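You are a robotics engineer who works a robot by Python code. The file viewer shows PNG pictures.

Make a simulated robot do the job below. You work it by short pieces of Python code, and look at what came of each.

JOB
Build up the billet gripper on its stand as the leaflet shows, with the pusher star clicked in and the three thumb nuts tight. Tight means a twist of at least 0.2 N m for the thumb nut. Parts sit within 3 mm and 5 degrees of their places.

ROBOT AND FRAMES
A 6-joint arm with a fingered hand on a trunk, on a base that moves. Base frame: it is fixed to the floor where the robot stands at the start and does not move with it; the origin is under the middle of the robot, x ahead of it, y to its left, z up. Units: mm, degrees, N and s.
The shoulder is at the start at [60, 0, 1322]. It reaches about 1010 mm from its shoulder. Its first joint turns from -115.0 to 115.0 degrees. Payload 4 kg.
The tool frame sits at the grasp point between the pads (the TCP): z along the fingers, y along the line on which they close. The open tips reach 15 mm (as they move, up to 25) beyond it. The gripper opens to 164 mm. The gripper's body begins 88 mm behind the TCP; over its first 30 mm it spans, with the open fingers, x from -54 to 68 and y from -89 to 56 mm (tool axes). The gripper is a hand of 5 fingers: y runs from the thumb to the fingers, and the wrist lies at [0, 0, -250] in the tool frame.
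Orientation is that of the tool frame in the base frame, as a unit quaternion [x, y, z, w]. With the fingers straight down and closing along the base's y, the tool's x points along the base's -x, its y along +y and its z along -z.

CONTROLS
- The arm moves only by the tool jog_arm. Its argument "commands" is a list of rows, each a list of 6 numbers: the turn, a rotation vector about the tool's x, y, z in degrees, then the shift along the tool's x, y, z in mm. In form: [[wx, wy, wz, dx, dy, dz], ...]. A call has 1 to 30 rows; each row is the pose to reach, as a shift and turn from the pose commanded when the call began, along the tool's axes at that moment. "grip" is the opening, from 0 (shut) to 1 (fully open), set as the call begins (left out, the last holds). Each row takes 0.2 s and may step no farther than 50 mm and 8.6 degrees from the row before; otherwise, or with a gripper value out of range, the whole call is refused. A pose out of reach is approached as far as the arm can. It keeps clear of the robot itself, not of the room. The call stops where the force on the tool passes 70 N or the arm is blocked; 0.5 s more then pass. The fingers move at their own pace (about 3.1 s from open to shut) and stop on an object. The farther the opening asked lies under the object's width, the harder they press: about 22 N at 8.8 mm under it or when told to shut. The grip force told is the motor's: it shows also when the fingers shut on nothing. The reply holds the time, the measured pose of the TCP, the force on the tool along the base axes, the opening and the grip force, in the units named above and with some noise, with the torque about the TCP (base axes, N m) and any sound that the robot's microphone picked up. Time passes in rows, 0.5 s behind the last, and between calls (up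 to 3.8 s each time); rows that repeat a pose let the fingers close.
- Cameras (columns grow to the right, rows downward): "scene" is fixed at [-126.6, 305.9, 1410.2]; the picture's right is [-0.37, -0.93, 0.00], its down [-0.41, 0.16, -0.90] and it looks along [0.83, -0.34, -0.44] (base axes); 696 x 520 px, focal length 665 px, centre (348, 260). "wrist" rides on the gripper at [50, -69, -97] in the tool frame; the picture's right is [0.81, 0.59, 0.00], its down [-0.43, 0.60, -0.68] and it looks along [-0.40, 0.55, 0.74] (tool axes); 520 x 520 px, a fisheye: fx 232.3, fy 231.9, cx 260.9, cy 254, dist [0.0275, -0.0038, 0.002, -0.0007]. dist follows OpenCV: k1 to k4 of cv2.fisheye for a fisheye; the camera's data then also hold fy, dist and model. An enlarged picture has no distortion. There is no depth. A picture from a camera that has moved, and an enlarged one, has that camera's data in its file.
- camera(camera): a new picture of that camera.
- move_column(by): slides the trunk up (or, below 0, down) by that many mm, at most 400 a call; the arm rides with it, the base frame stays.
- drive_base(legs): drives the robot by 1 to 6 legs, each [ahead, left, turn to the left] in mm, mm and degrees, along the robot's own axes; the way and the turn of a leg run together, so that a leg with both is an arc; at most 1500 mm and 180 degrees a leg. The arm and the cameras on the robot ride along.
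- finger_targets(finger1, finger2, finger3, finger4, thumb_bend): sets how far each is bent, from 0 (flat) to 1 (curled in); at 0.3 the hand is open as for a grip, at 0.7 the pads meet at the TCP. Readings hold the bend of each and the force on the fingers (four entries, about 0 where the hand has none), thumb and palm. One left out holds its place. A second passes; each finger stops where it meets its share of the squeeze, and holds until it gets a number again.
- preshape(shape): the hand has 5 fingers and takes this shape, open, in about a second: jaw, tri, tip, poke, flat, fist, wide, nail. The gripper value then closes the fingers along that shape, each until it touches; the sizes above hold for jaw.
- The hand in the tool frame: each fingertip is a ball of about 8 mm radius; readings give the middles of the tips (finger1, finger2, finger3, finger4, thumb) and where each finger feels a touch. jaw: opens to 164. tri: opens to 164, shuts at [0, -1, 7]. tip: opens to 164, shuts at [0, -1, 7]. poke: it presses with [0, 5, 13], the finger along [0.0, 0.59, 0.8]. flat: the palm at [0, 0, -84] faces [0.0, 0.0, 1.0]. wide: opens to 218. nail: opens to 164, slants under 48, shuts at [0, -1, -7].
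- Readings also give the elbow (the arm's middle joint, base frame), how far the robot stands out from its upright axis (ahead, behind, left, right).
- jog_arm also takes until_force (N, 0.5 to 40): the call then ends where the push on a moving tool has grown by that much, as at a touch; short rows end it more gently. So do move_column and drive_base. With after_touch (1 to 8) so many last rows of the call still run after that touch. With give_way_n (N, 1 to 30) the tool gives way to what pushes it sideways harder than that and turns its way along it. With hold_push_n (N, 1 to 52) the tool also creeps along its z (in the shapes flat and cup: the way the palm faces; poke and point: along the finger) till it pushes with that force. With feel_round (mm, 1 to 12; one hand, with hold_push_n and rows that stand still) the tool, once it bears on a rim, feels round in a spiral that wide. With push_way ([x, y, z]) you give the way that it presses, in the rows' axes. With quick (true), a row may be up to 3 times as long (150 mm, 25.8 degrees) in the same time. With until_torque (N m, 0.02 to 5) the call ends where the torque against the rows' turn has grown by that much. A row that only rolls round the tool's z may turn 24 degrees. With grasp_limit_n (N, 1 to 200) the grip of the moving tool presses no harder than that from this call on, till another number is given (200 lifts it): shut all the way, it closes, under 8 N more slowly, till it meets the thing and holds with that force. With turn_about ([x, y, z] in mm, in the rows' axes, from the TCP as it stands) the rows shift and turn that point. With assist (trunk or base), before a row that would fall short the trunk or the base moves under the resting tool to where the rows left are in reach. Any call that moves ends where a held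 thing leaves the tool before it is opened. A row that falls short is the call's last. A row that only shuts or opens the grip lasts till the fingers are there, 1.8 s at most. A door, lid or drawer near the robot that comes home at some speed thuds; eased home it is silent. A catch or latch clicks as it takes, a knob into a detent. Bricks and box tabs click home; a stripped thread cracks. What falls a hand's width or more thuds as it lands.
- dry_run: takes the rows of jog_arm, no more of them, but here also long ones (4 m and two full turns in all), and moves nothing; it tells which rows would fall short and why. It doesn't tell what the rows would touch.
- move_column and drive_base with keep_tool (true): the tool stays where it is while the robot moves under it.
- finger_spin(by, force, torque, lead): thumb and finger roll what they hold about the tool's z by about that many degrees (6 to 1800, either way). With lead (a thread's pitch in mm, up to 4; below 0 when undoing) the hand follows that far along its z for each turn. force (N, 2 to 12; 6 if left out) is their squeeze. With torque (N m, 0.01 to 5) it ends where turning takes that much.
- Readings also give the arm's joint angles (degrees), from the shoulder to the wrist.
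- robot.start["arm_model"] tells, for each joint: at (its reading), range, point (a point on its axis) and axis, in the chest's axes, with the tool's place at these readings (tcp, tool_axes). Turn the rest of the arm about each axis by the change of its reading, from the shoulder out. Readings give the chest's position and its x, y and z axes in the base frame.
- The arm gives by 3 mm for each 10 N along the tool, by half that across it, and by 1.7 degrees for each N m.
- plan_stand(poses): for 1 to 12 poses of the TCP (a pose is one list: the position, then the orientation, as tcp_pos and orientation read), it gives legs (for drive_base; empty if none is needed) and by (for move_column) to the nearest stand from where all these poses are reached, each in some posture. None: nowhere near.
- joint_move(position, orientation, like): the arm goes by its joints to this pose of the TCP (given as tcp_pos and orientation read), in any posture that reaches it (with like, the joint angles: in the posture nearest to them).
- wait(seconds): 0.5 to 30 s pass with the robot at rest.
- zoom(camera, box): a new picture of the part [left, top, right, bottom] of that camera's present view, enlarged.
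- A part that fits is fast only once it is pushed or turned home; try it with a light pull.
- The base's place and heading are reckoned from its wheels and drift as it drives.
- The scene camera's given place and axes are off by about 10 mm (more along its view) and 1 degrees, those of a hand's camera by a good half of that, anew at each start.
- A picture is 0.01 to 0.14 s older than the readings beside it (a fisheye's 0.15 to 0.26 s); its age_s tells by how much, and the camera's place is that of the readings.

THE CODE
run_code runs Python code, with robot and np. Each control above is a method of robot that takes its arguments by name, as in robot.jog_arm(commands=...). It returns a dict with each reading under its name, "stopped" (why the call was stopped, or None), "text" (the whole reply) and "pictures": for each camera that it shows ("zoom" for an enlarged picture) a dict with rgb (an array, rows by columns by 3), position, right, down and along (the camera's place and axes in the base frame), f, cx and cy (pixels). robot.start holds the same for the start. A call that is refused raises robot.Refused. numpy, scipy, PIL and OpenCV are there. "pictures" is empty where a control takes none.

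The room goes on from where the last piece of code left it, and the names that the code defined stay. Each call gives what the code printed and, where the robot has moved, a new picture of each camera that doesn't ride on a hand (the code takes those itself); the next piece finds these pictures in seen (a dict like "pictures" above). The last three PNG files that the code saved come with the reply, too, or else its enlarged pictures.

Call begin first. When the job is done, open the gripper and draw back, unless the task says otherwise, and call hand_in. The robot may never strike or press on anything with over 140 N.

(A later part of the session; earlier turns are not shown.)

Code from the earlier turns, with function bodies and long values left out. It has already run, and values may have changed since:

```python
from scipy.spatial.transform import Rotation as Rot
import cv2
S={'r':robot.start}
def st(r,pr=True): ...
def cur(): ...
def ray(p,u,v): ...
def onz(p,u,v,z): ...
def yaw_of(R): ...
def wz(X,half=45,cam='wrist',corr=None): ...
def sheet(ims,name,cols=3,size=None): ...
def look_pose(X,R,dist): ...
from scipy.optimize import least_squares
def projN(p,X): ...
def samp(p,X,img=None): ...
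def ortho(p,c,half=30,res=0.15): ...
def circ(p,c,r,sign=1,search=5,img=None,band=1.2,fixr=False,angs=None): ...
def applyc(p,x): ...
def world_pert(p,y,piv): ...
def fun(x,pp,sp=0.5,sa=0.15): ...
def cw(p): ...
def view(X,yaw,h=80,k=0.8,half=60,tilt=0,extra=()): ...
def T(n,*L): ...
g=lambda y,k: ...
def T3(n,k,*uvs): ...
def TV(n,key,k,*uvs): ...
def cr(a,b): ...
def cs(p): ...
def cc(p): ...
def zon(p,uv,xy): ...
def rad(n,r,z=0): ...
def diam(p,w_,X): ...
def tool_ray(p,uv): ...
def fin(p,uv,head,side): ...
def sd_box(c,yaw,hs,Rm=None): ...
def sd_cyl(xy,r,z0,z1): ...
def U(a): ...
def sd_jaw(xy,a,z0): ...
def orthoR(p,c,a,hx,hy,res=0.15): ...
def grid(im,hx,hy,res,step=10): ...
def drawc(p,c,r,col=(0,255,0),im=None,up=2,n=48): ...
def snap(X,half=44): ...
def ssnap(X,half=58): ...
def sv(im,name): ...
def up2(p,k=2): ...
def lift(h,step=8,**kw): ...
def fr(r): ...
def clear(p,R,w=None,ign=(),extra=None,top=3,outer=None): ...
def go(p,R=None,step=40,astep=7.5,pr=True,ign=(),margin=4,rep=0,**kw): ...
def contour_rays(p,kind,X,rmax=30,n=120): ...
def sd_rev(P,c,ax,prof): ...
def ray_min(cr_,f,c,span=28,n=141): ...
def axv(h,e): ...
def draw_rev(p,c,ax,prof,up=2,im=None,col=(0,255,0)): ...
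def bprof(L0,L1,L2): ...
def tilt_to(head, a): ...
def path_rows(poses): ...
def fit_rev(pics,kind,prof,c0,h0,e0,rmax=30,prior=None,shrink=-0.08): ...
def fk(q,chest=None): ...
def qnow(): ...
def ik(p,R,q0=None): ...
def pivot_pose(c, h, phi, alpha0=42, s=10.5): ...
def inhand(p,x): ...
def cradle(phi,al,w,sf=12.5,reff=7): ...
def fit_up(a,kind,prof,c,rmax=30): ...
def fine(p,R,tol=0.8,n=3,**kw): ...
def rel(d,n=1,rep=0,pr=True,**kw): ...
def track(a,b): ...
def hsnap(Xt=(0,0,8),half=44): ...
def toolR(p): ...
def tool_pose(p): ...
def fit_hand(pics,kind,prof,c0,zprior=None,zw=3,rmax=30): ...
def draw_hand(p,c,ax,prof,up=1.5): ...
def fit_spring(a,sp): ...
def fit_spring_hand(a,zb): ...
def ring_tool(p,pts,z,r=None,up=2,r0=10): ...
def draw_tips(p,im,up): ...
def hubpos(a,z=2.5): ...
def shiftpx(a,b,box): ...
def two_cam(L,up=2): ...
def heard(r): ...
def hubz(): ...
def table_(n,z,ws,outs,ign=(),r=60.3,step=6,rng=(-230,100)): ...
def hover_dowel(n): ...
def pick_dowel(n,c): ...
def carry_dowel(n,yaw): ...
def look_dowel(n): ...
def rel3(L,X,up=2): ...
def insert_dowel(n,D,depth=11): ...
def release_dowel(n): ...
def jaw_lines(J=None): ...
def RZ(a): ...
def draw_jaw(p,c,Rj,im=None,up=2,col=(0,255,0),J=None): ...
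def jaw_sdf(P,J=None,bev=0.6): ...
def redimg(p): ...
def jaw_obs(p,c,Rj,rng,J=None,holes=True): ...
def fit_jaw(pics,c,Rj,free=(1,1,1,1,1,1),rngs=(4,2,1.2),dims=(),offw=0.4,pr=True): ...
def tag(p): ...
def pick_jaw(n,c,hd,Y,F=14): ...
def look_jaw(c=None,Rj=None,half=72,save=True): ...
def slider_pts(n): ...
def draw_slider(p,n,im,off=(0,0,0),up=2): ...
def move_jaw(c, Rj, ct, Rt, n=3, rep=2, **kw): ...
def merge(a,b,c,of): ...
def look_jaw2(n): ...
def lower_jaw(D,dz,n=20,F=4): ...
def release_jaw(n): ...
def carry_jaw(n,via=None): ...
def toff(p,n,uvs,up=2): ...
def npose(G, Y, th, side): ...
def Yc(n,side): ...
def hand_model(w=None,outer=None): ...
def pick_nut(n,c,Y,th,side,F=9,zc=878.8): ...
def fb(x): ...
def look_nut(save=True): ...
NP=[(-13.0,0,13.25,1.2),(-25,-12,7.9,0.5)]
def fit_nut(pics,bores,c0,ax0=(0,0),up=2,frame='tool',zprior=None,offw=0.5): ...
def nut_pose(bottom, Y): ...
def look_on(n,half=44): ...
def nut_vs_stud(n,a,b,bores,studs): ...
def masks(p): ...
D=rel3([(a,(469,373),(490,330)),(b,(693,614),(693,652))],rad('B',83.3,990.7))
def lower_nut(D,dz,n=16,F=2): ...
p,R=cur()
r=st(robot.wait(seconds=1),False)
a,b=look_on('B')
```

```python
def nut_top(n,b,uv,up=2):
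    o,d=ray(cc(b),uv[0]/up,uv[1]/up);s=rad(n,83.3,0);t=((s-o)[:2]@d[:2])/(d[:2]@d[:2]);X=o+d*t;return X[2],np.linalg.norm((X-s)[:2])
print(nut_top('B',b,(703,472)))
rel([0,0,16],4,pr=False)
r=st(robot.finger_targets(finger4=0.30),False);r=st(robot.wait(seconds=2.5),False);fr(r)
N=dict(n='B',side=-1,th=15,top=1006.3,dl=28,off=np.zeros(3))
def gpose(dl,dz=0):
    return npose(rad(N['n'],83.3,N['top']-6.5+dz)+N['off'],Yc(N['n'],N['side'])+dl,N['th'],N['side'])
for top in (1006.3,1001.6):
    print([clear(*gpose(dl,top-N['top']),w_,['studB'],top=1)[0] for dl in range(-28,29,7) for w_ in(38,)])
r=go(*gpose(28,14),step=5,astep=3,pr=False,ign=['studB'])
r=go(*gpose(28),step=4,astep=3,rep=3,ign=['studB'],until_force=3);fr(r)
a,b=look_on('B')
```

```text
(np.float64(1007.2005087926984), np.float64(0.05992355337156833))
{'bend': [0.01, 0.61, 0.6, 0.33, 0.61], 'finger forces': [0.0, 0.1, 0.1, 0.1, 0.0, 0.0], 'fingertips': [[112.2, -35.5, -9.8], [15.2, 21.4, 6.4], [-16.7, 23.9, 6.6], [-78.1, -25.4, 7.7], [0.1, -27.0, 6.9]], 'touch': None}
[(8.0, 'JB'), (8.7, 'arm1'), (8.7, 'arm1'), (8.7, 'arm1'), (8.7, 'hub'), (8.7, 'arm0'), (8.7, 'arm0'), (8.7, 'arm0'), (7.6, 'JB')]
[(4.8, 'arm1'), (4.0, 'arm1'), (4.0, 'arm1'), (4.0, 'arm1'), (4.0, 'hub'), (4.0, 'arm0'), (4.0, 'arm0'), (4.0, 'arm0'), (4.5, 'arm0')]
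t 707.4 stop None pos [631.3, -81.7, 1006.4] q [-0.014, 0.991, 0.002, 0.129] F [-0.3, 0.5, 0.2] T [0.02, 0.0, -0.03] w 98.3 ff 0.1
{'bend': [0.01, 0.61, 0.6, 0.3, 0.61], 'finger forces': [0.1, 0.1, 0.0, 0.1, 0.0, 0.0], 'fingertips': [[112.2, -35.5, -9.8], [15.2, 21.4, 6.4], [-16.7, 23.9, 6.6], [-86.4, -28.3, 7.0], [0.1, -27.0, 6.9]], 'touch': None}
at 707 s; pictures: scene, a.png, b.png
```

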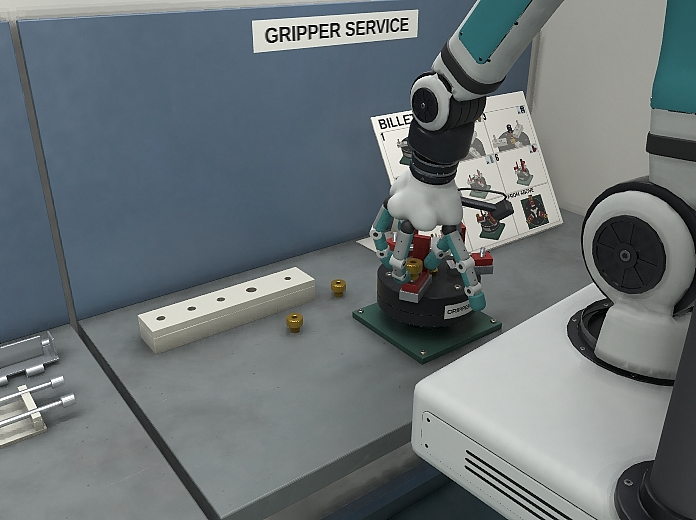

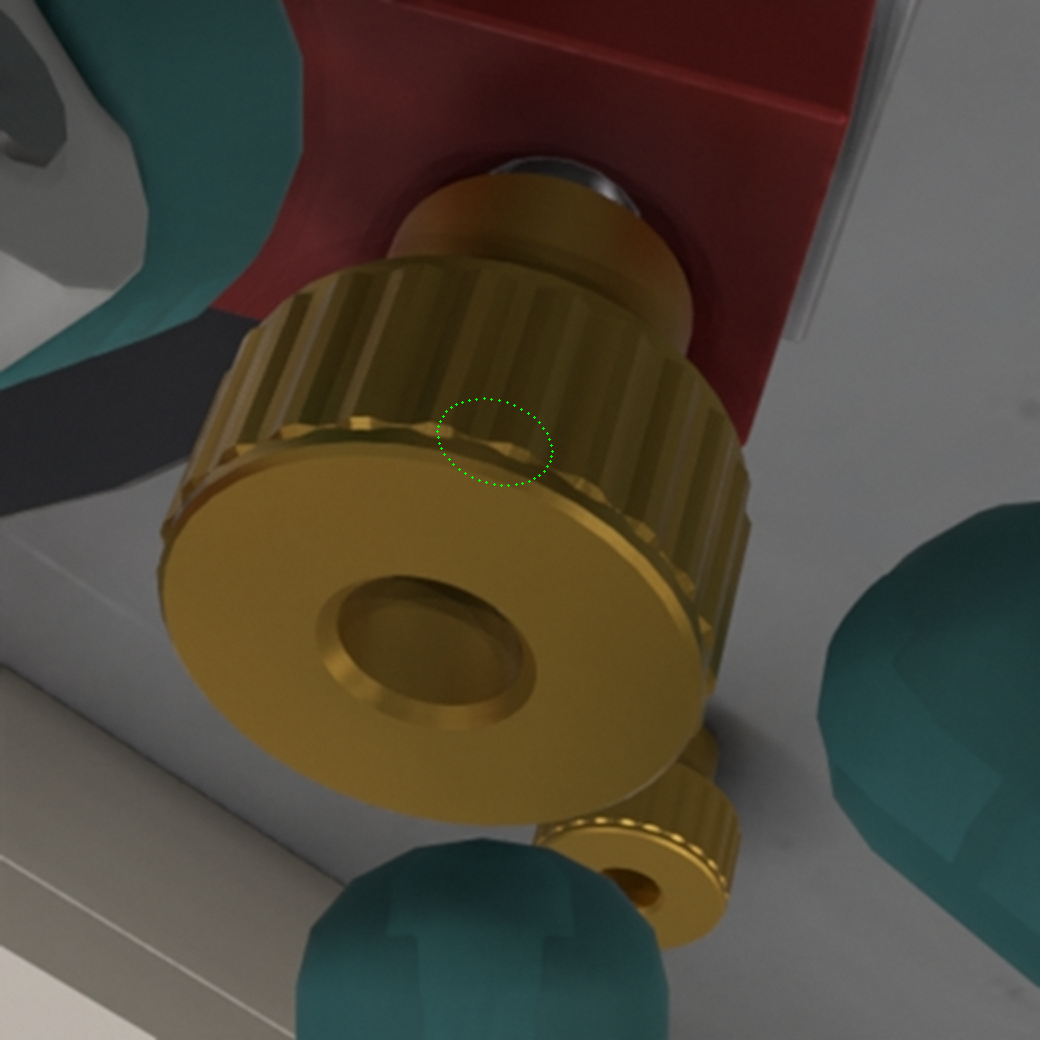

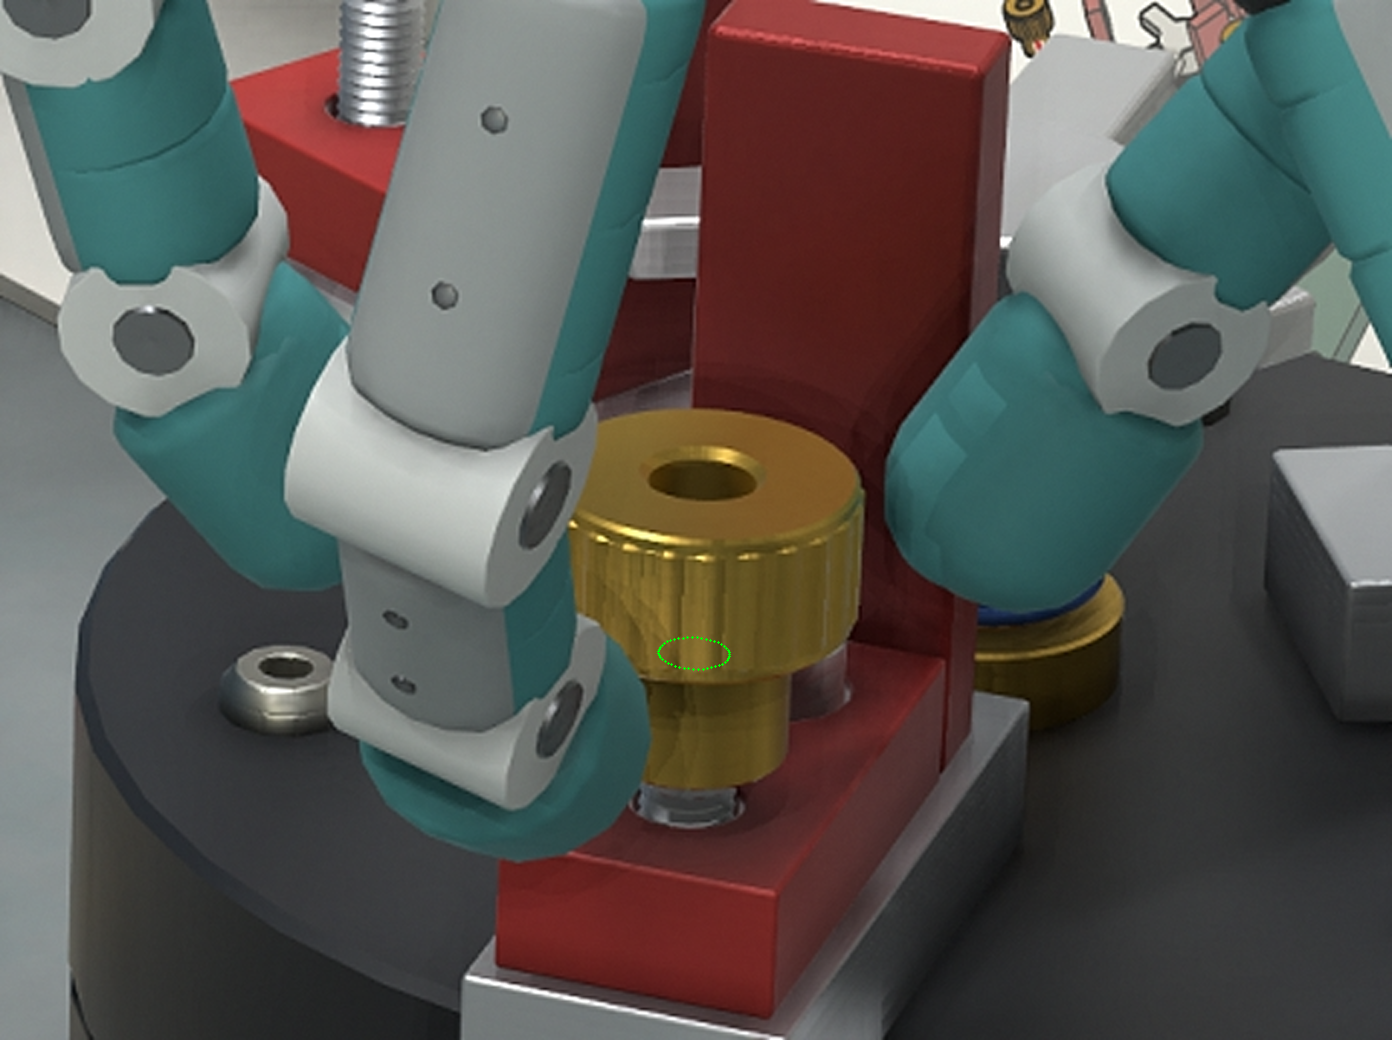

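```python
N['top']=1007.2
def nut_off(a=None):
    a=hsnap((0,0,12),48) if a is None else a
    t,R=tool_pose(a);g=t+R.apply([0,0,6.5]);c0=np.r_[g[:2],N['top']]
    CR=contour_rays(a,'brass',c0-[0,0,10],16)
    def fb(x):
        d=ray_min(CR,lambda P:sd_rev(P,x[:3],np.array([0,0,1.]),NP),x[:3]-[0,0,10])-x[3]
        return np.r_[np.where(CR['occ'],np.maximum(d,0),d),x[3]*5,(x[2]-N['top'])*1.0]
    f=least_squares(fb,np.r_[c0,0],loss='cauchy',f_scale=0.3);c=f.x[:3]
    return c-[0,0,6.5]-g,a,c
e,_,c=nut_off(a);print(e.round(2),c.round(1))
X=onz(cc(a),213,326,1007.2);t,R=cur();print((X-[0,0,6.5]-t-R.apply([0,0,6.5])).round(2))
def turn_rows(deg,dz=0,dz0=0,step=7.2,shift=(0,0,0)):
    # clockwise from above for deg>0, about the upright line through the grip point
    Rn=npose([0,0,0],0,N['th'],N['side'])[1];dn=Rn.inv().apply([0,0,-1.]);g=np.array([0,0,6.5])
    sh=cur()[1].inv().apply(np.array(shift,float))
    n=int(np.ceil(abs(deg)/step));rows=[]
    for k in range(1,n+1):
        w=dn*deg*k/n;d=g-Rot.from_rotvec(w,degrees=True).apply(g)+dn*(dz0*min(1,k/2)+dz*k/n)+sh*k/n
        rows.append(list(map(float,np.r_[w,d])))
    return rows
r=rel([e[0],e[1],0.3],2,rep=1,grasp_limit_n=10)
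r=st(robot.finger_targets(finger2=0.72,finger3=0.72,thumb_bend=0.72));fr(r)
a1,b1=hsnap((0,0,12),48),ssnap(rad('B',83.3,1002.7),half=40)
sheet([up2(a1,1.3),up2(b1,1.3)],'a.png',2)
```

```text
[-1.34 -0.49  0.62] [ 631.6  -82.1 1007.2]
[-1.49 -0.76  0.58]
t 708.1 stop None pos [629.3, -81.4, 1006.2] q [-0.014, 0.991, 0.002, 0.129] F [0.4, -0.4, -0.2] T [-0.02, 0.02, -0.02] w 98.3 ff 0.1
t 709.4 stop None pos [630.3, -80.9, 1006.9] q [-0.013, 0.991, 0.001, 0.129] F [-1.0, -2.7, 1.6] T [-0.09, 0.02, -0.03] w 99.4 ff 2.8
{'bend': [0.01, 0.65, 0.63, 0.3, 0.67], 'finger forces': [0.0, 0.7, 0.7, 0.1, 4.2, 0.1], 'fingertips': [[112.2, -35.5, -9.8], [11.5, 14.5, 6.9], [-12.8, 16.9, 6.4], [-86.4, -28.3, 7.0], [-0.1, -16.7, 7.7]], 'touch': [None, [7.2, 9.4, 7.4], [-9.6, 11.0, 7.4], None, [-1.5, -12.2, 8.9]]}
at 709 s; pictures: scene, a.png
```

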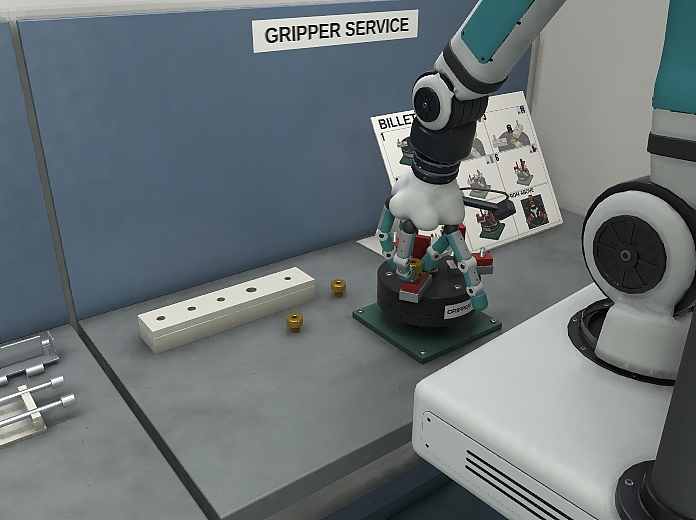

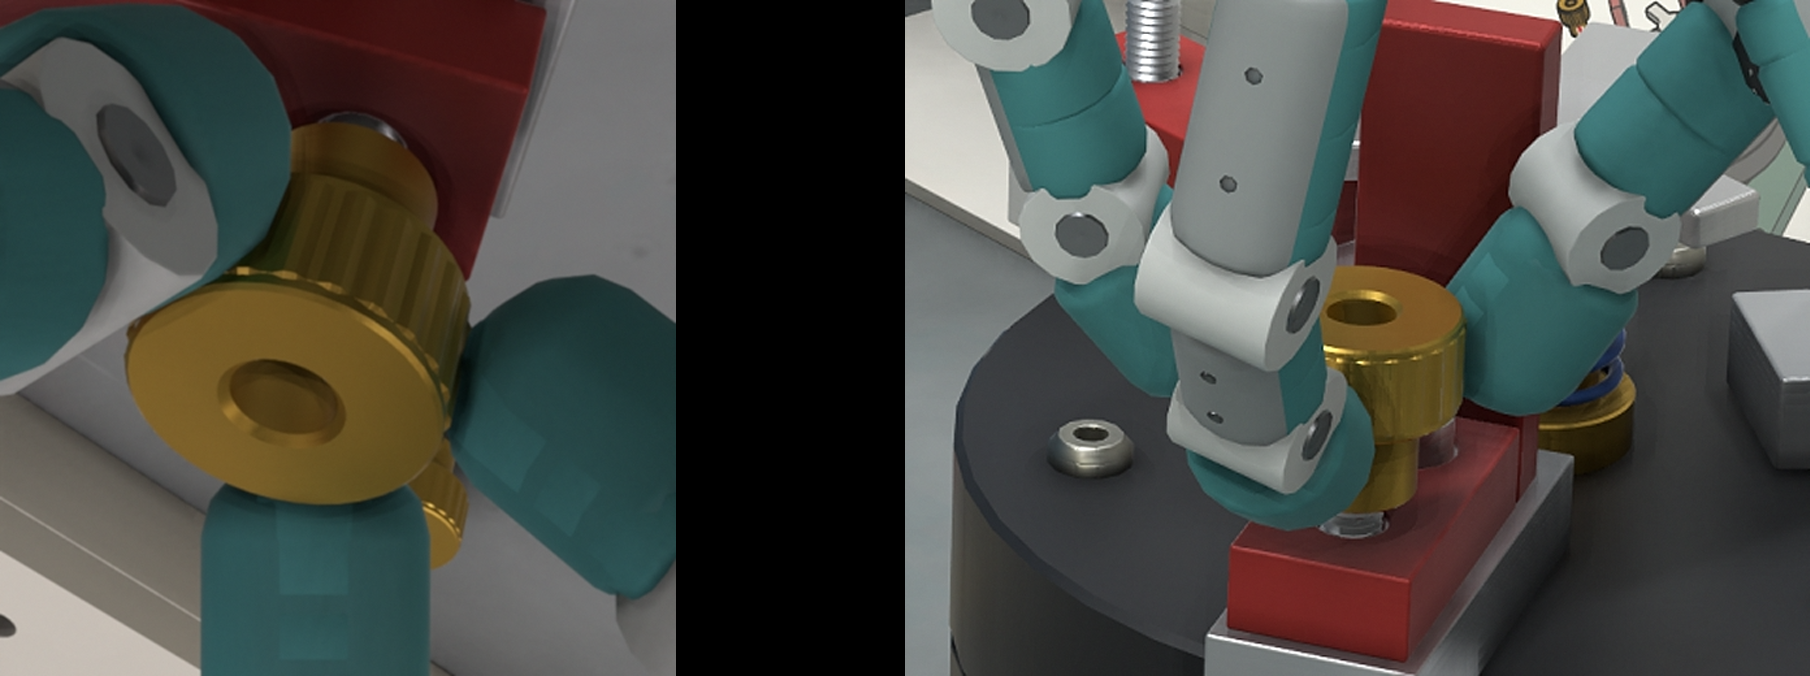

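```python
def mf(r): return [l for l in r['text'].split('\n') if l.startswith('mean')]
r=st(robot.wait(seconds=0.8));fr(r);print(mf(r))
rows=turn_rows(56,dz=0.2,dz0=0.4)
r=st(robot.jog_arm(commands=rows+rows[-1:]*2,until_torque=0.15));fr(r);print(mf(r),heard(r))
a1,b1=hsnap((0,0,12),48),ssnap(rad('B',83.3,1002.7),half=40)
sv(up2(a1,1.3),'a.png');sv(up2(b1,2),'b.png')
```

```text
t 710.2 stop None pos [629.8, -82.3, 1008.1] q [-0.013, 0.991, 0.001, 0.129] F [-0.7, -2.0, 2.8] T [-0.03, -0.01, -0.02] w 99.4 ff 3.9
{'bend': [0.01, 0.65, 0.63, 0.3, 0.67], 'finger forces': [0.0, 2.0, 1.6, 0.1, 4.9, 0.1], 'fingertips': [[112.2, -35.5, -9.8], [11.2, 14.6, 8.2], [-11.6, 17.4, 9.2], [-86.4, -28.3, 7.0], [0.3, -18.8, 9.1]], 'touch': [None, [7.0, 8.2, 9.4], [-10.0, 10.0, 7.2], None, [-0.4, -11.2, 8.4]]}
['mean force: [-0.92, -2.19, 2.39]']
t 712.2 stop None pos [631.2, -78.6, 1006.2] q [0.455, 0.881, -0.06, 0.12] F [-0.4, 0.8, 2.4] T [0.03, 0.0, 0.03] w 99.7 ff 4.0
{'bend': [0.01, 0.64, 0.63, 0.3, 0.67], 'finger forces': [0.0, 2.9, 1.8, 0.0, 3.5, 0.1], 'fingertips': [[112.2, -35.5, -9.8], [12.0, 13.2, 8.8], [-10.8, 17.6, 8.9], [-86.4, -28.3, 7.0], [-0.3, -17.1, 8.0]], 'touch': [None, [7.9, 9.0, 10.9], [-7.7, 11.8, 8.0], None, [-0.8, -11.2, 9.2]]}
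['mean force: [-0.82, 1.34, 1.78]'] []
at 712 s; pictures: scene, a.png, b.png
```

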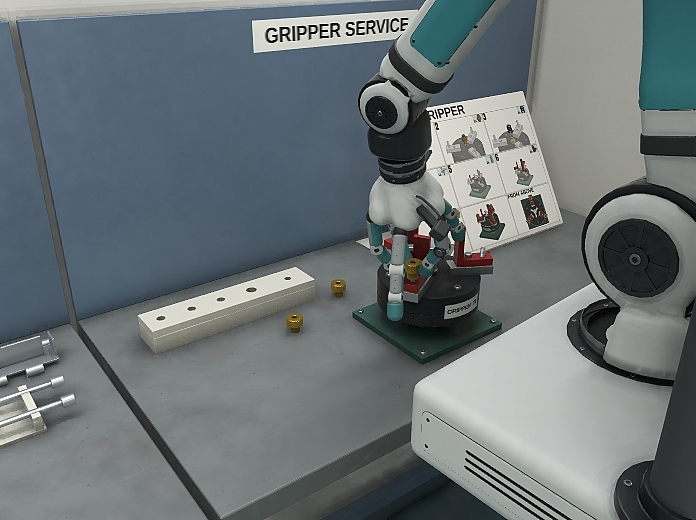

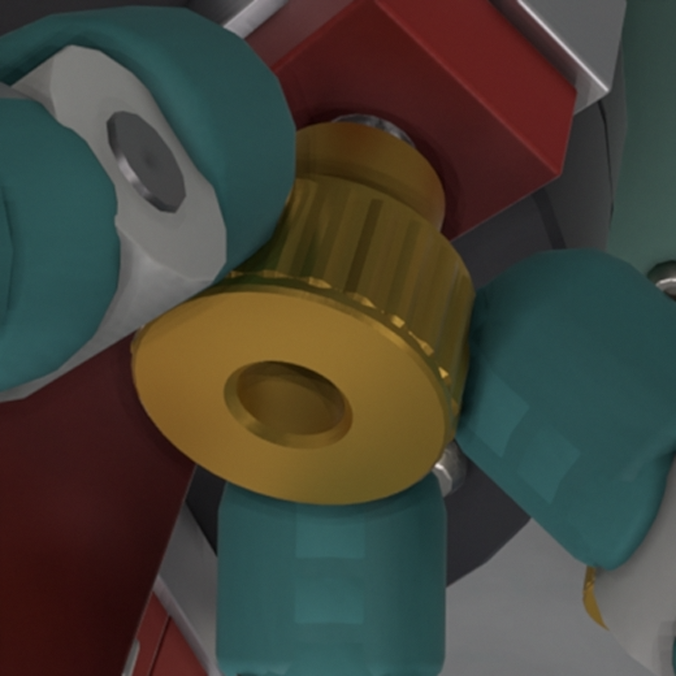

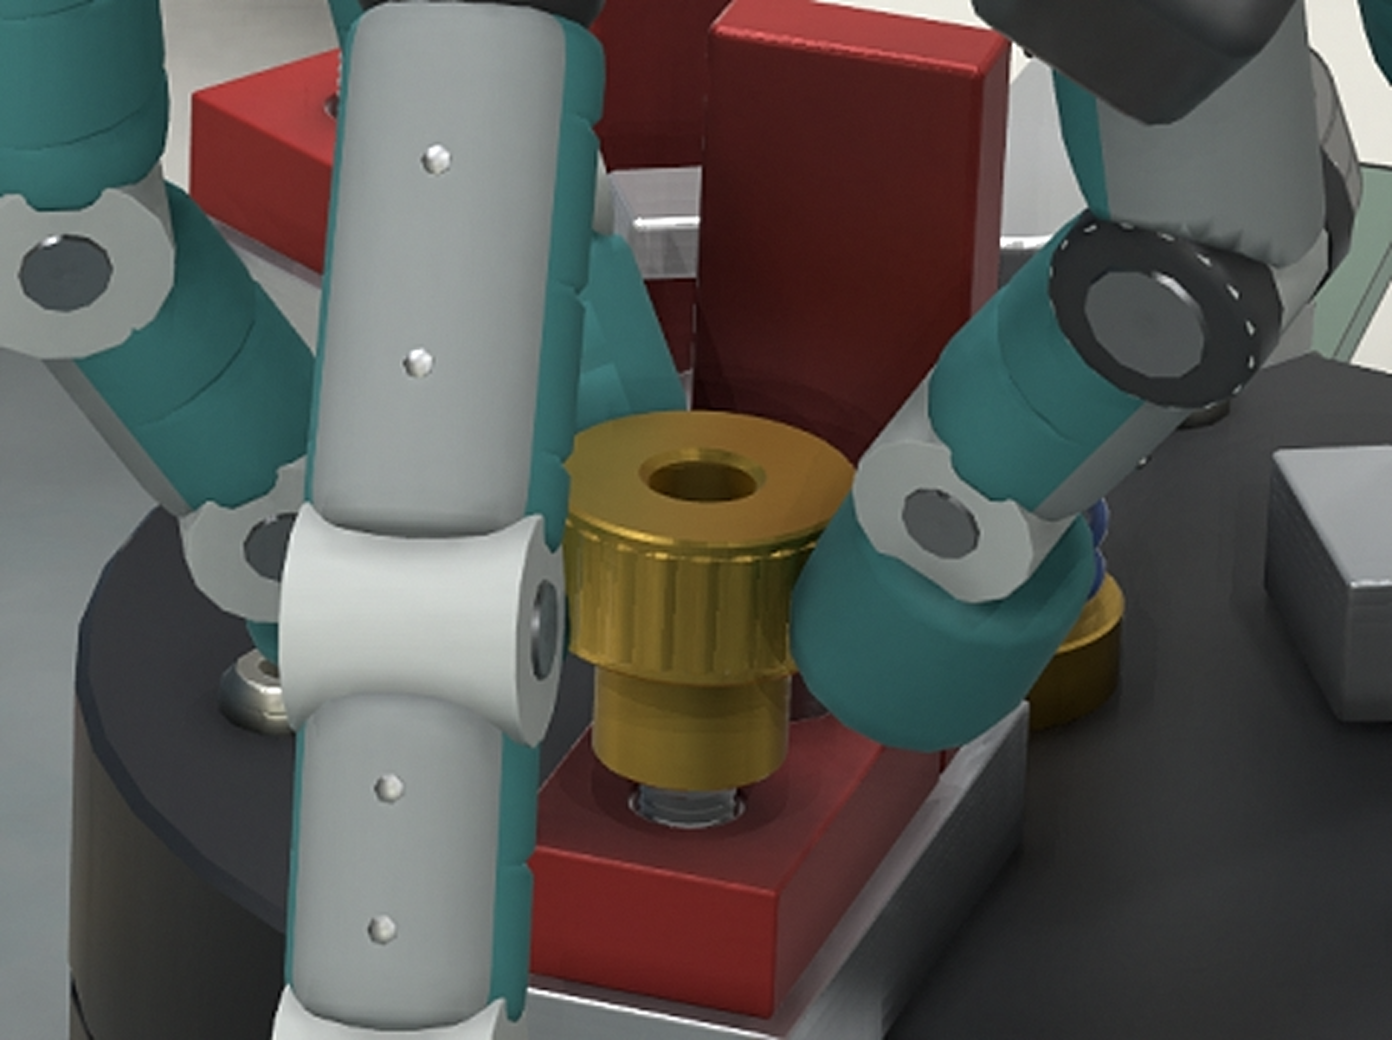

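```python
def dl_now():
    R=cur()[1];R0=gpose(0)[1];w=(R*R0.inv()).as_rotvec(degrees=True);return w[2]
def open_nut():
    r=st(robot.finger_targets(finger2=0.605,finger3=0.60,thumb_bend=0.61),False)
    for i in range(3):
        if max(r['finger forces'])<0.6: break
        r=st(robot.wait(seconds=0.5),False)
    return r
def back_stroke(to=None,lim=None):
    to=N['dl'] if to is None else to
    e,a,c=nut_off();assert np.linalg.norm(e)<5,e
    e[2]*=0.6
    t,R=cur();g=t+R.apply([0,0,6.5]);d0=dl_now();n=max(2,int(np.ceil(abs(to-d0)/7.5)));P=[]
    for k in range(1,n+1):
        P.append(npose(g+e*min(1,k/2),Yc(N['n'],N['side'])+d0+(to-d0)*k/n,N['th'],N['side']))
    cl=min(clear(p_,R_,None,['stud'+N['n']],top=1)[0] for p_,R_ in P);assert cl[0]>0.5,cl
    kw={} if lim is None else dict(grasp_limit_n=lim)
    r=st(robot.jog_arm(commands=path_rows(P),**kw),False);assert not r['stopped'],r['stopped']
    return e,cl
def close_nut(v=0.72,wait=0.6):
    r=st(robot.finger_targets(finger2=v,finger3=v,thumb_bend=v),False)
    return st(robot.wait(seconds=wait),False)
def top_track(b):
    x0,y0,x1,y1=N['box'];T_=N['ref']['rgb'][y0:y1,x0:x1];I=b['rgb'][y0-8:y1+50,x0-8:x1+8]
    m=cv2.matchTemplate(I,T_,cv2.TM_CCOEFF_NORMED);j,i=np.unravel_index(m.argmax(),m.shape);dj=0
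    if 0<j<m.shape[0]-1: dj=0.5*(m[j-1,i]-m[j+1,i])/(m[j-1,i]-2*m[j,i]+m[j+1,i])
    return nut_top(N['n'],b,(N['uv'][0]+2*(i-8),N['uv'][1]+2*(j+dj-8)))[0],float(m.max())
def stroke(tq=0.15,v=0.72,deg=None,lim=None,step=7.2):
    open_nut();e,cl=back_stroke(lim=lim);r0=close_nut(v);f0=[r0['finger forces'][k] for k in(1,2,4)]
    assert min(f0)>0.3,f0
    deg=2*N['dl'] if deg is None else deg
    rows=turn_rows(deg,dz=0.2,step=step);d0=dl_now()
    r=st(robot.jog_arm(commands=rows+rows[-1:],until_torque=tq),False)
    b=ssnap(rad(N['n'],83.3,1002.7),half=40);z,q=top_track(b);N['last']=b
    if q>0.8: N['top']=z
    print(f"t{r['clock']} e{e.round(1)} cl{cl} f0{f0} F0{r0['force']} turn{d0-dl_now():.0f} F{r['force']} Tz{r['ft_torque'][2]} ff{[r['finger forces'][k] for k in(1,2,4)]} sp{r['bend'][0],r['bend'][3]} top{z:.2f} q{q:.2f}",'STOP' if r['stopped'] else '',heard(r))
    return r
N.update(ref=b1,box=(318,220,386,256),uv=(703,474))
print(top_track(b1),top_track(b))
for i in range(5):
    r=stroke()
    if r['stopped']: break
sv(up2(N['last'],1.5),'b.png')
```

```text
(np.float64(1007.0200901888375), 1.0) (np.float64(1007.1237334192476), 0.7529250979423523)
t719.3 e[ 1.5 -0.4  1.5] cl(4.2, 'JC') f0[1.7, 1.6, 5.5] F0[-1.6, -3.1, 4.6] turn56 F[-3.2, -2.3, 2.2] Tz-0.01 ff[4.5, 2.1, 10.0] sp(0.01, 0.3) top1006.86 q0.99  []
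t726.3 e[-1.1  1.9 -0. ] cl(3.5, 'JC') f0[1.4, 1.4, 5.0] F0[-1.1, -2.4, 1.5] turn56 F[0.7, 0.2, 1.7] Tz0.01 ff[1.7, 2.6, 3.0] sp(0.01, 0.3) top1006.69 q0.99  []
t733.4 e[ 1.6 -1.  -0.1] cl(5.9, 'JC') f0[1.8, 1.4, 5.4] F0[-1.8, -2.6, 5.2] turn56 F[-4.0, -5.8, 0.8] Tz-0.02 ff[3.0, 2.2, 9.6] sp(0.01, 0.3) top1006.54 q0.98  []
t740.6 e[-1.5 -0.6 -0.3] cl(4.1, 'JC') f0[1.7, 1.5, 5.8] F0[-1.8, -3.5, 4.2] turn56 F[-4.8, -3.5, 1.1] Tz0.0 ff[3.5, 2.3, 9.1] sp(0.01, 0.3) top1006.40 q0.98  []
t747.6 e[-0.1  1.  -0.3] cl(3.7, 'JC') f0[1.7, 1.4, 5.2] F0[-1.6, -1.9, 3.4] turn56 F[0.3, 0.5, 1.2] Tz0.01 ff[2.0, 1.9, 3.1] sp(0.01, 0.3) top1006.24 q0.98  []
at 748 s; pictures: scene, b.png
```

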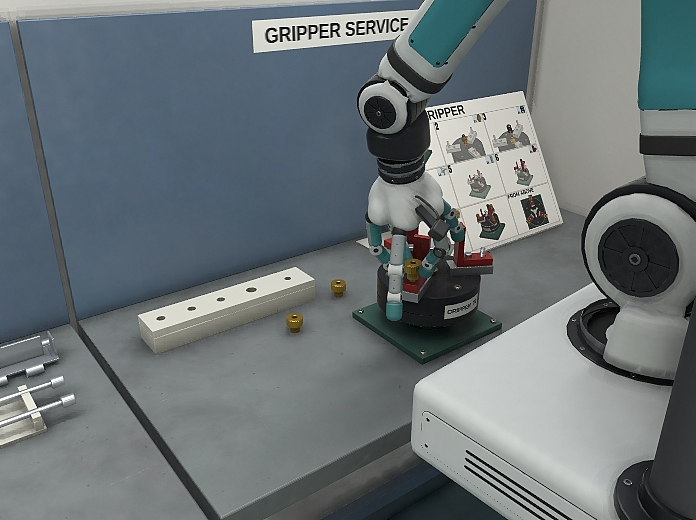

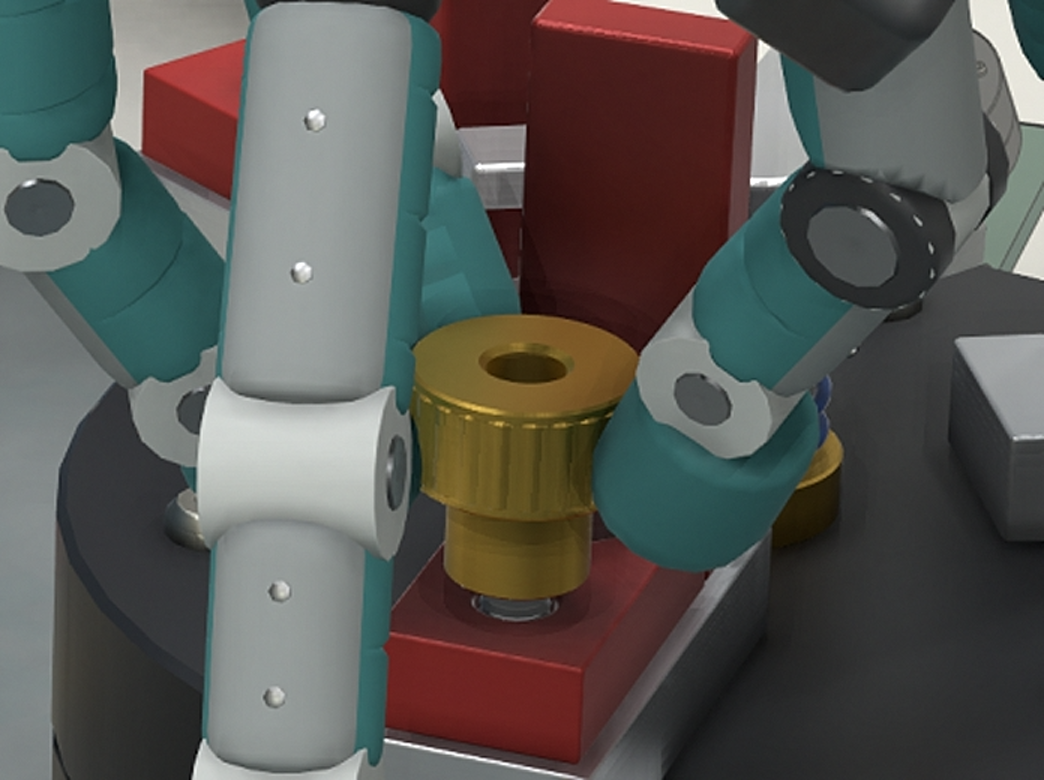

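```python
import time
def strokes(k,**kw):
    t0=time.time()
    for i in range(k):
        z0=N['top'];r=stroke(**kw)
        if r['stopped'] or heard(r) or z0-N['top']<0.06: break
    sv(up2(N['last'],1.5),'b.png');print('real',round(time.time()-t0),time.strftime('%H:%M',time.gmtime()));return r
r=strokes(12)
```

```text
t754.7 e[-0.1 -0.9  1.8] cl(4.8, 'JC') f0[1.5, 1.6, 6.3] F0[-1.0, -2.8, 4.3] turn56 F[-3.8, -2.4, 0.5] Tz0.03 ff[3.7, 1.8, 9.0] sp(0.01, 0.3) top1006.08 q0.98  []
t761.9 e[ 0.   1.4 -0.9] cl(3.8, 'JC') f0[1.5, 1.4, 5.2] F0[0.2, -2.0, 3.3] turn56 F[1.0, -0.1, 2.3] Tz0.01 ff[2.3, 2.0, 3.5] sp(0.01, 0.3) top1005.91 q0.99  []
t768.9 e[-0.6 -0.7  0.5] cl(4.5, 'JC') f0[1.5, 1.5, 5.2] F0[-1.5, -3.0, 3.0] turn56 F[-0.8, 0.6, 2.7] Tz-0.02 ff[2.1, 2.3, 3.7] sp(0.01, 0.3) top1005.74 q0.99  []
t776.4 e[ 1.1  0.4 -0. ] cl(5.2, 'JC') f0[1.7, 1.3, 5.8] F0[-1.2, -3.3, 3.0] turn56 F[-0.5, -1.0, 2.2] Tz0.04 ff[1.6, 2.5, 3.4] sp(0.01, 0.3) top1005.58 q0.99  []
t783.7 e[-1.3 -1.  -0.2] cl(5.0, 'JC') f0[1.8, 1.5, 4.8] F0[-1.3, -2.3, 1.4] turn56 F[0.1, -0.6, 0.9] Tz0.0 ff[1.6, 2.3, 3.4] sp(0.01, 0.3) top1005.43 q0.99  []
t791.0 e[-0.5  0.5  0.3] cl(4.5, 'JC') f0[1.3, 1.5, 6.6] F0[-3.0, -4.1, 5.1] turn56 F[-0.1, 0.4, 2.4] Tz0.03 ff[1.7, 2.7, 4.0] sp(0.01, 0.3) top1005.25 q0.99  []
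t798.4 e[ 1.5 -1.7 -0.6] cl(5.4, 'JA') f0[1.7, 1.4, 5.3] F0[-0.5, -2.1, 4.3] turn56 F[-2.9, -3.1, 0.1] Tz0.0 ff[3.1, 1.8, 8.0] sp(0.01, 0.3) top1005.14 q0.98  []
t805.7 e[-0.7  2.3  1.5] cl(3.8, 'JC') f0[1.6, 1.4, 5.3] F0[-0.5, -3.0, 3.6] turn56 F[0.8, -0.1, 1.8] Tz0.0 ff[2.1, 2.4, 3.1] sp(0.01, 0.3) top1004.95 q0.98  []
t812.7 e[-0.8 -0.5 -0.8] cl(5.0, 'JC') f0[1.6, 1.4, 5.2] F0[-1.6, -3.4, 3.0] turn56 F[-0.2, 1.7, 1.8] Tz0.04 ff[2.5, 2.1, 3.2] sp(0.01, 0.3) top1004.81 q0.98  []
t819.7 e[ 0.4 -0.2  0.4] cl(4.8, 'JC') f0[1.7, 1.5, 5.4] F0[-1.5, -2.4, 2.3] turn56 F[0.4, 0.3, 2.0] Tz0.01 ff[2.0, 2.5, 2.9] sp(0.01, 0.3) top1004.64 q0.99  []
t826.8 e[1.3 0.2 0. ] cl(4.8, 'JC') f0[1.6, 1.3, 5.1] F0[-1.4, -3.2, 4.1] turn56 F[0.8, -0.5, 2.8] Tz0.04 ff[1.5, 2.4, 3.4] sp(0.01, 0.3) top1004.48 q0.99  []
t834.0 e[-1.3  1.4 -0.2] cl(4.8, 'JC') f0[1.3, 1.3, 5.1] F0[-1.2, -2.0, 2.6] turn56 F[1.7, 1.0, 1.3] Tz0.04 ff[1.9, 2.5, 2.6] sp(0.01, 0.3) top1004.34 q0.99  []
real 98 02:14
at 834 s; pictures: scene, b.png
```

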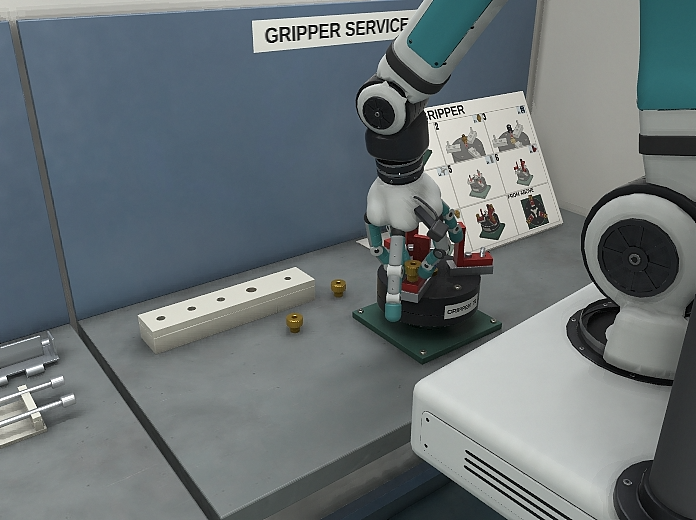

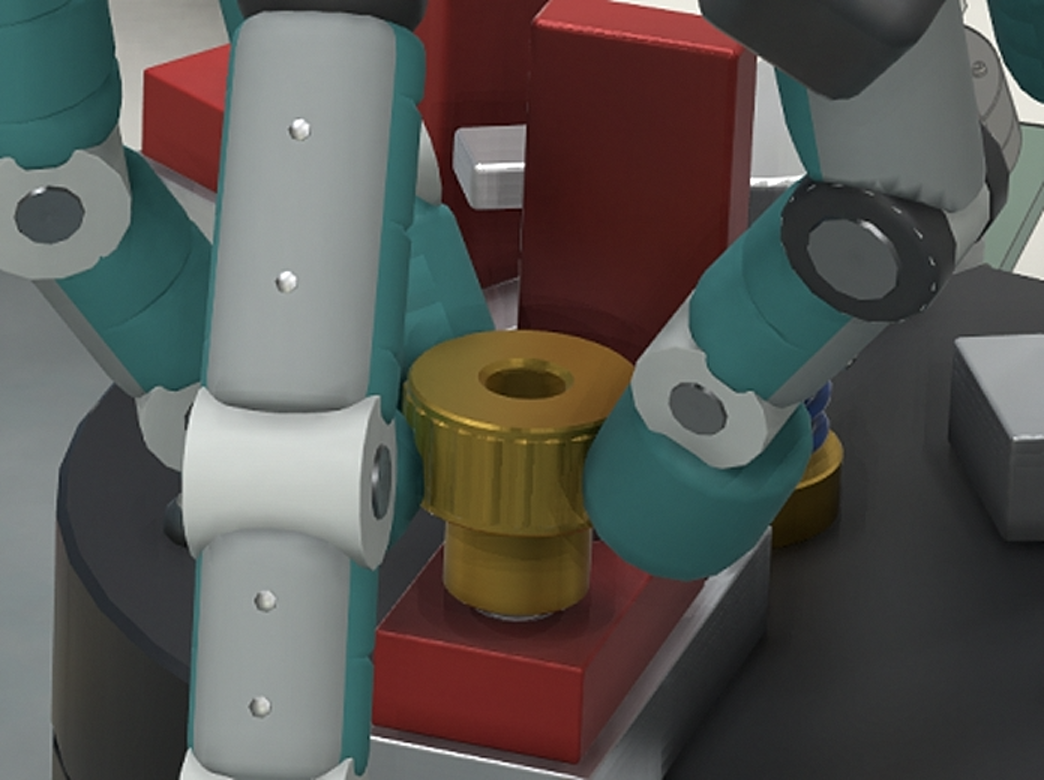

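```python
r=strokes(22)
```

```text
t841.1 e[-1.5 -2.4  0.5] cl(5.1, 'JC') f0[1.7, 1.5, 5.5] F0[-1.9, -3.6, 4.0] turn56 F[-2.1, 0.8, 1.2] Tz0.02 ff[3.9, 3.5, 8.0] sp(0.01, 0.3) top1004.17 q0.99  []
t848.2 e[ 2.3  2.4 -0.4] cl(4.3, 'JC') f0[1.4, 1.0, 4.7] F0[-0.1, -2.8, 2.8] turn56 F[-0.5, 0.8, 0.9] Tz0.04 ff[1.5, 2.8, 2.9] sp(0.01, 0.3) top1004.01 q0.98  []
t855.8 e[-0.1 -2.3  0.2] cl(5.3, 'JC') f0[1.3, 1.6, 5.4] F0[-1.4, -3.8, 4.1] turn56 F[-4.2, -2.8, 1.3] Tz0.02 ff[3.6, 2.2, 9.6] sp(0.01, 0.3) top1003.89 q0.98  []
t862.9 e[-2.6  1.9  0.5] cl(4.4, 'JC') f0[0.9, 1.6, 5.0] F0[-0.9, -2.5, 3.1] turn56 F[1.0, 2.4, 4.0] Tz0.04 ff[2.9, 3.1, 2.9] sp(0.01, 0.3) top1003.70 q0.98  []
t869.9 e[ 1.5 -1.  -0.6] cl(5.4, 'JC') f0[1.7, 1.1, 5.1] F0[-1.1, -2.8, 2.8] turn55 F[0.5, 1.4, 2.6] Tz0.02 ff[1.9, 2.6, 2.9] sp(0.01, 0.3) top1003.55 q0.98  []
t877.1 e[-0.1 -0.5 -0.6] cl(5.8, 'JC') f0[1.6, 1.5, 5.1] F0[-0.8, -2.2, 3.1] turn56 F[1.7, 2.0, 1.6] Tz0.04 ff[2.7, 2.6, 2.8] sp(0.01, 0.3) top1003.38 q0.99  []
t884.3 e[ 1.4 -0.3  0.5] cl(4.6, 'JC') f0[1.5, 1.5, 5.5] F0[-1.6, -3.0, 3.9] turn56 F[-1.5, -1.1, 1.7] Tz0.01 ff[1.7, 1.5, 4.0] sp(0.01, 0.3) top1003.26 q0.97  []
t891.7 e[0.4 0.3 0.5] cl(3.7, 'JC') f0[2.0, 1.4, 6.9] F0[-1.7, -4.6, 3.6] turn56 F[-3.5, -3.7, 4.9] Tz0.0 ff[4.1, 2.1, 10.1] sp(0.01, 0.3) top1003.09 q0.98  []
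t898.7 e[-1.1  0.8 -0.2] cl(4.9, 'JC') f0[1.6, 1.3, 5.2] F0[-0.8, -2.7, 3.2] turn56 F[0.9, 0.3, 1.1] Tz0.03 ff[2.0, 2.4, 2.9] sp(0.01, 0.3) top1002.93 q0.97  []
t905.8 e[-0.6  0.5  0.4] cl(4.4, 'JC') f0[1.2, 1.4, 5.5] F0[-1.0, -4.0, 3.6] turn56 F[0.7, -0.2, 2.5] Tz0.05 ff[1.9, 2.7, 2.8] sp(0.01, 0.3) top1002.77 q0.97  []
t912.8 e[-1.6 -2.4 -1.1] cl(6.4, 'JC') f0[1.4, 1.6, 6.1] F0[-1.5, -2.4, 4.2] turn56 F[-4.6, 0.5, 1.4] Tz0.0 ff[3.8, 3.6, 9.3] sp(0.01, 0.3) top1002.58 q0.97  []
t919.9 e[1.4 2.  0.6] cl(3.7, 'JC') f0[1.2, 1.3, 4.6] F0[0.2, -2.2, 3.7] turn56 F[2.0, 1.0, 2.0] Tz0.03 ff[1.3, 2.8, 2.2] sp(0.01, 0.3) top1002.43 q0.97  []
t927.0 e[-0.3 -0.2 -0.6] cl(4.6, 'JC') f0[1.5, 1.2, 5.1] F0[-1.3, -3.1, 3.0] turn56 F[1.1, 0.9, 1.8] Tz0.05 ff[2.0, 2.6, 2.2] sp(0.01, 0.3) top1002.30 q0.98  []
t934.0 e[ 0.7  0.3 -0.3] cl(5.5, 'JC') f0[1.2, 1.3, 5.2] F0[-0.5, -1.7, 2.5] turn56 F[2.1, 2.4, 3.9] Tz0.06 ff[2.1, 3.1, 2.8] sp(0.01, 0.3) top1002.15 q0.97  []
t941.0 e[-0.3 -1.2  0.6] cl(5.7, 'JC') f0[1.8, 1.4, 4.8] F0[-2.0, -1.5, 3.2] turn56 F[-1.3, -1.4, 2.3] Tz0.07 ff[2.9, 1.5, 4.5] sp(0.01, 0.3) top1002.09 q0.97  []
real 137 02:16
at 941 s; pictures: scene, b.png
```

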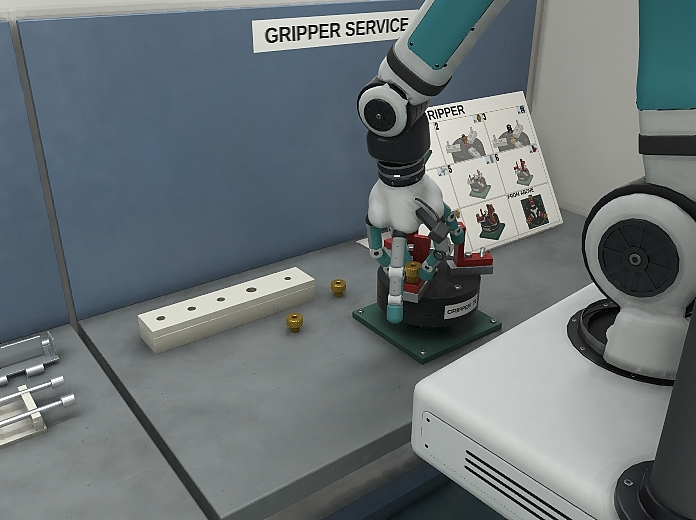

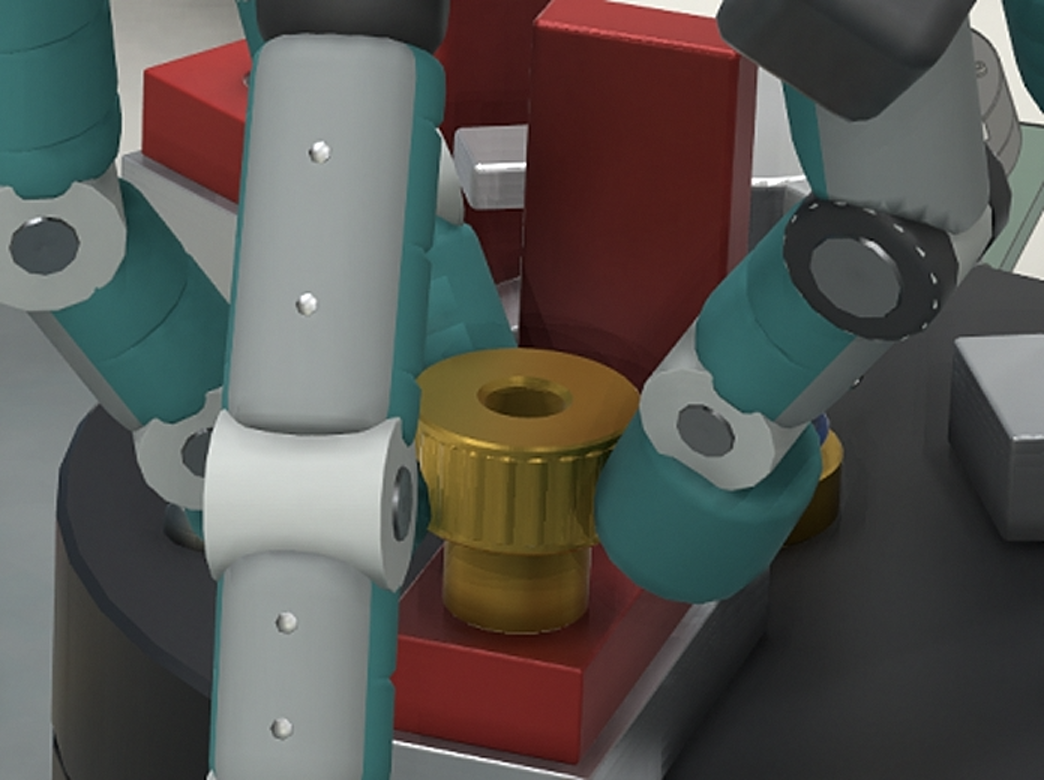

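```python
b0=N['last']
open_nut();e,cl=back_stroke(lim=24);print(e,cl)
r=close_nut(0.85,1.0);st(r);fr(r)
r=st(robot.wait(seconds=1.0));fr(r);print(mf(r))
a1=hsnap((0,0,12),48);sv(up2(a1,1.3),'a.png')
```

```text
[0.50222523 0.44551507 1.04451219] (4.3, 'JC')
t 946.7 stop None pos [629.5, -81.5, 1001.6] q [-0.012, 0.992, 0.0, 0.129] F [1.0, -5.7, 0.4] T [-0.09, 0.0, -0.02] w 99.5 ff 16.1
{'bend': [0.01, 0.67, 0.65, 0.3, 0.66], 'finger forces': [0.0, 6.8, 7.2, 0.0, 18.1, 0.0], 'fingertips': [[112.2, -35.5, -9.8], [11.0, 14.0, 2.8], [-11.3, 16.4, 5.2], [-86.4, -28.3, 7.0], [-0.1, -15.4, 6.8]], 'touch': [None, [5.9, 9.9, 5.1], [-6.9, 12.5, 3.6], None, [-0.5, -11.2, 7.3]]}
t 947.7 stop None pos [629.5, -81.5, 1001.6] q [-0.012, 0.992, 0.0, 0.129] F [0.9, -6.2, -0.4] T [-0.12, -0.03, 0.01] w 99.5 ff 15.7
{'bend': [0.01, 0.67, 0.65, 0.3, 0.66], 'finger forces': [0.0, 6.8, 7.1, 0.0, 18.2, 0.1], 'fingertips': [[112.2, -35.5, -9.8], [11.0, 14.0, 2.8], [-11.3, 16.4, 5.2], [-86.4, -28.3, 7.0], [-0.1, -15.4, 6.8]], 'touch': [None, [5.8, 9.7, 4.9], [-6.6, 12.4, 4.4], None, [0.4, -10.9, 6.5]]}
['mean force: [0.97, -5.82, -0.02]']
at 948 s; pictures: scene, a.png
```

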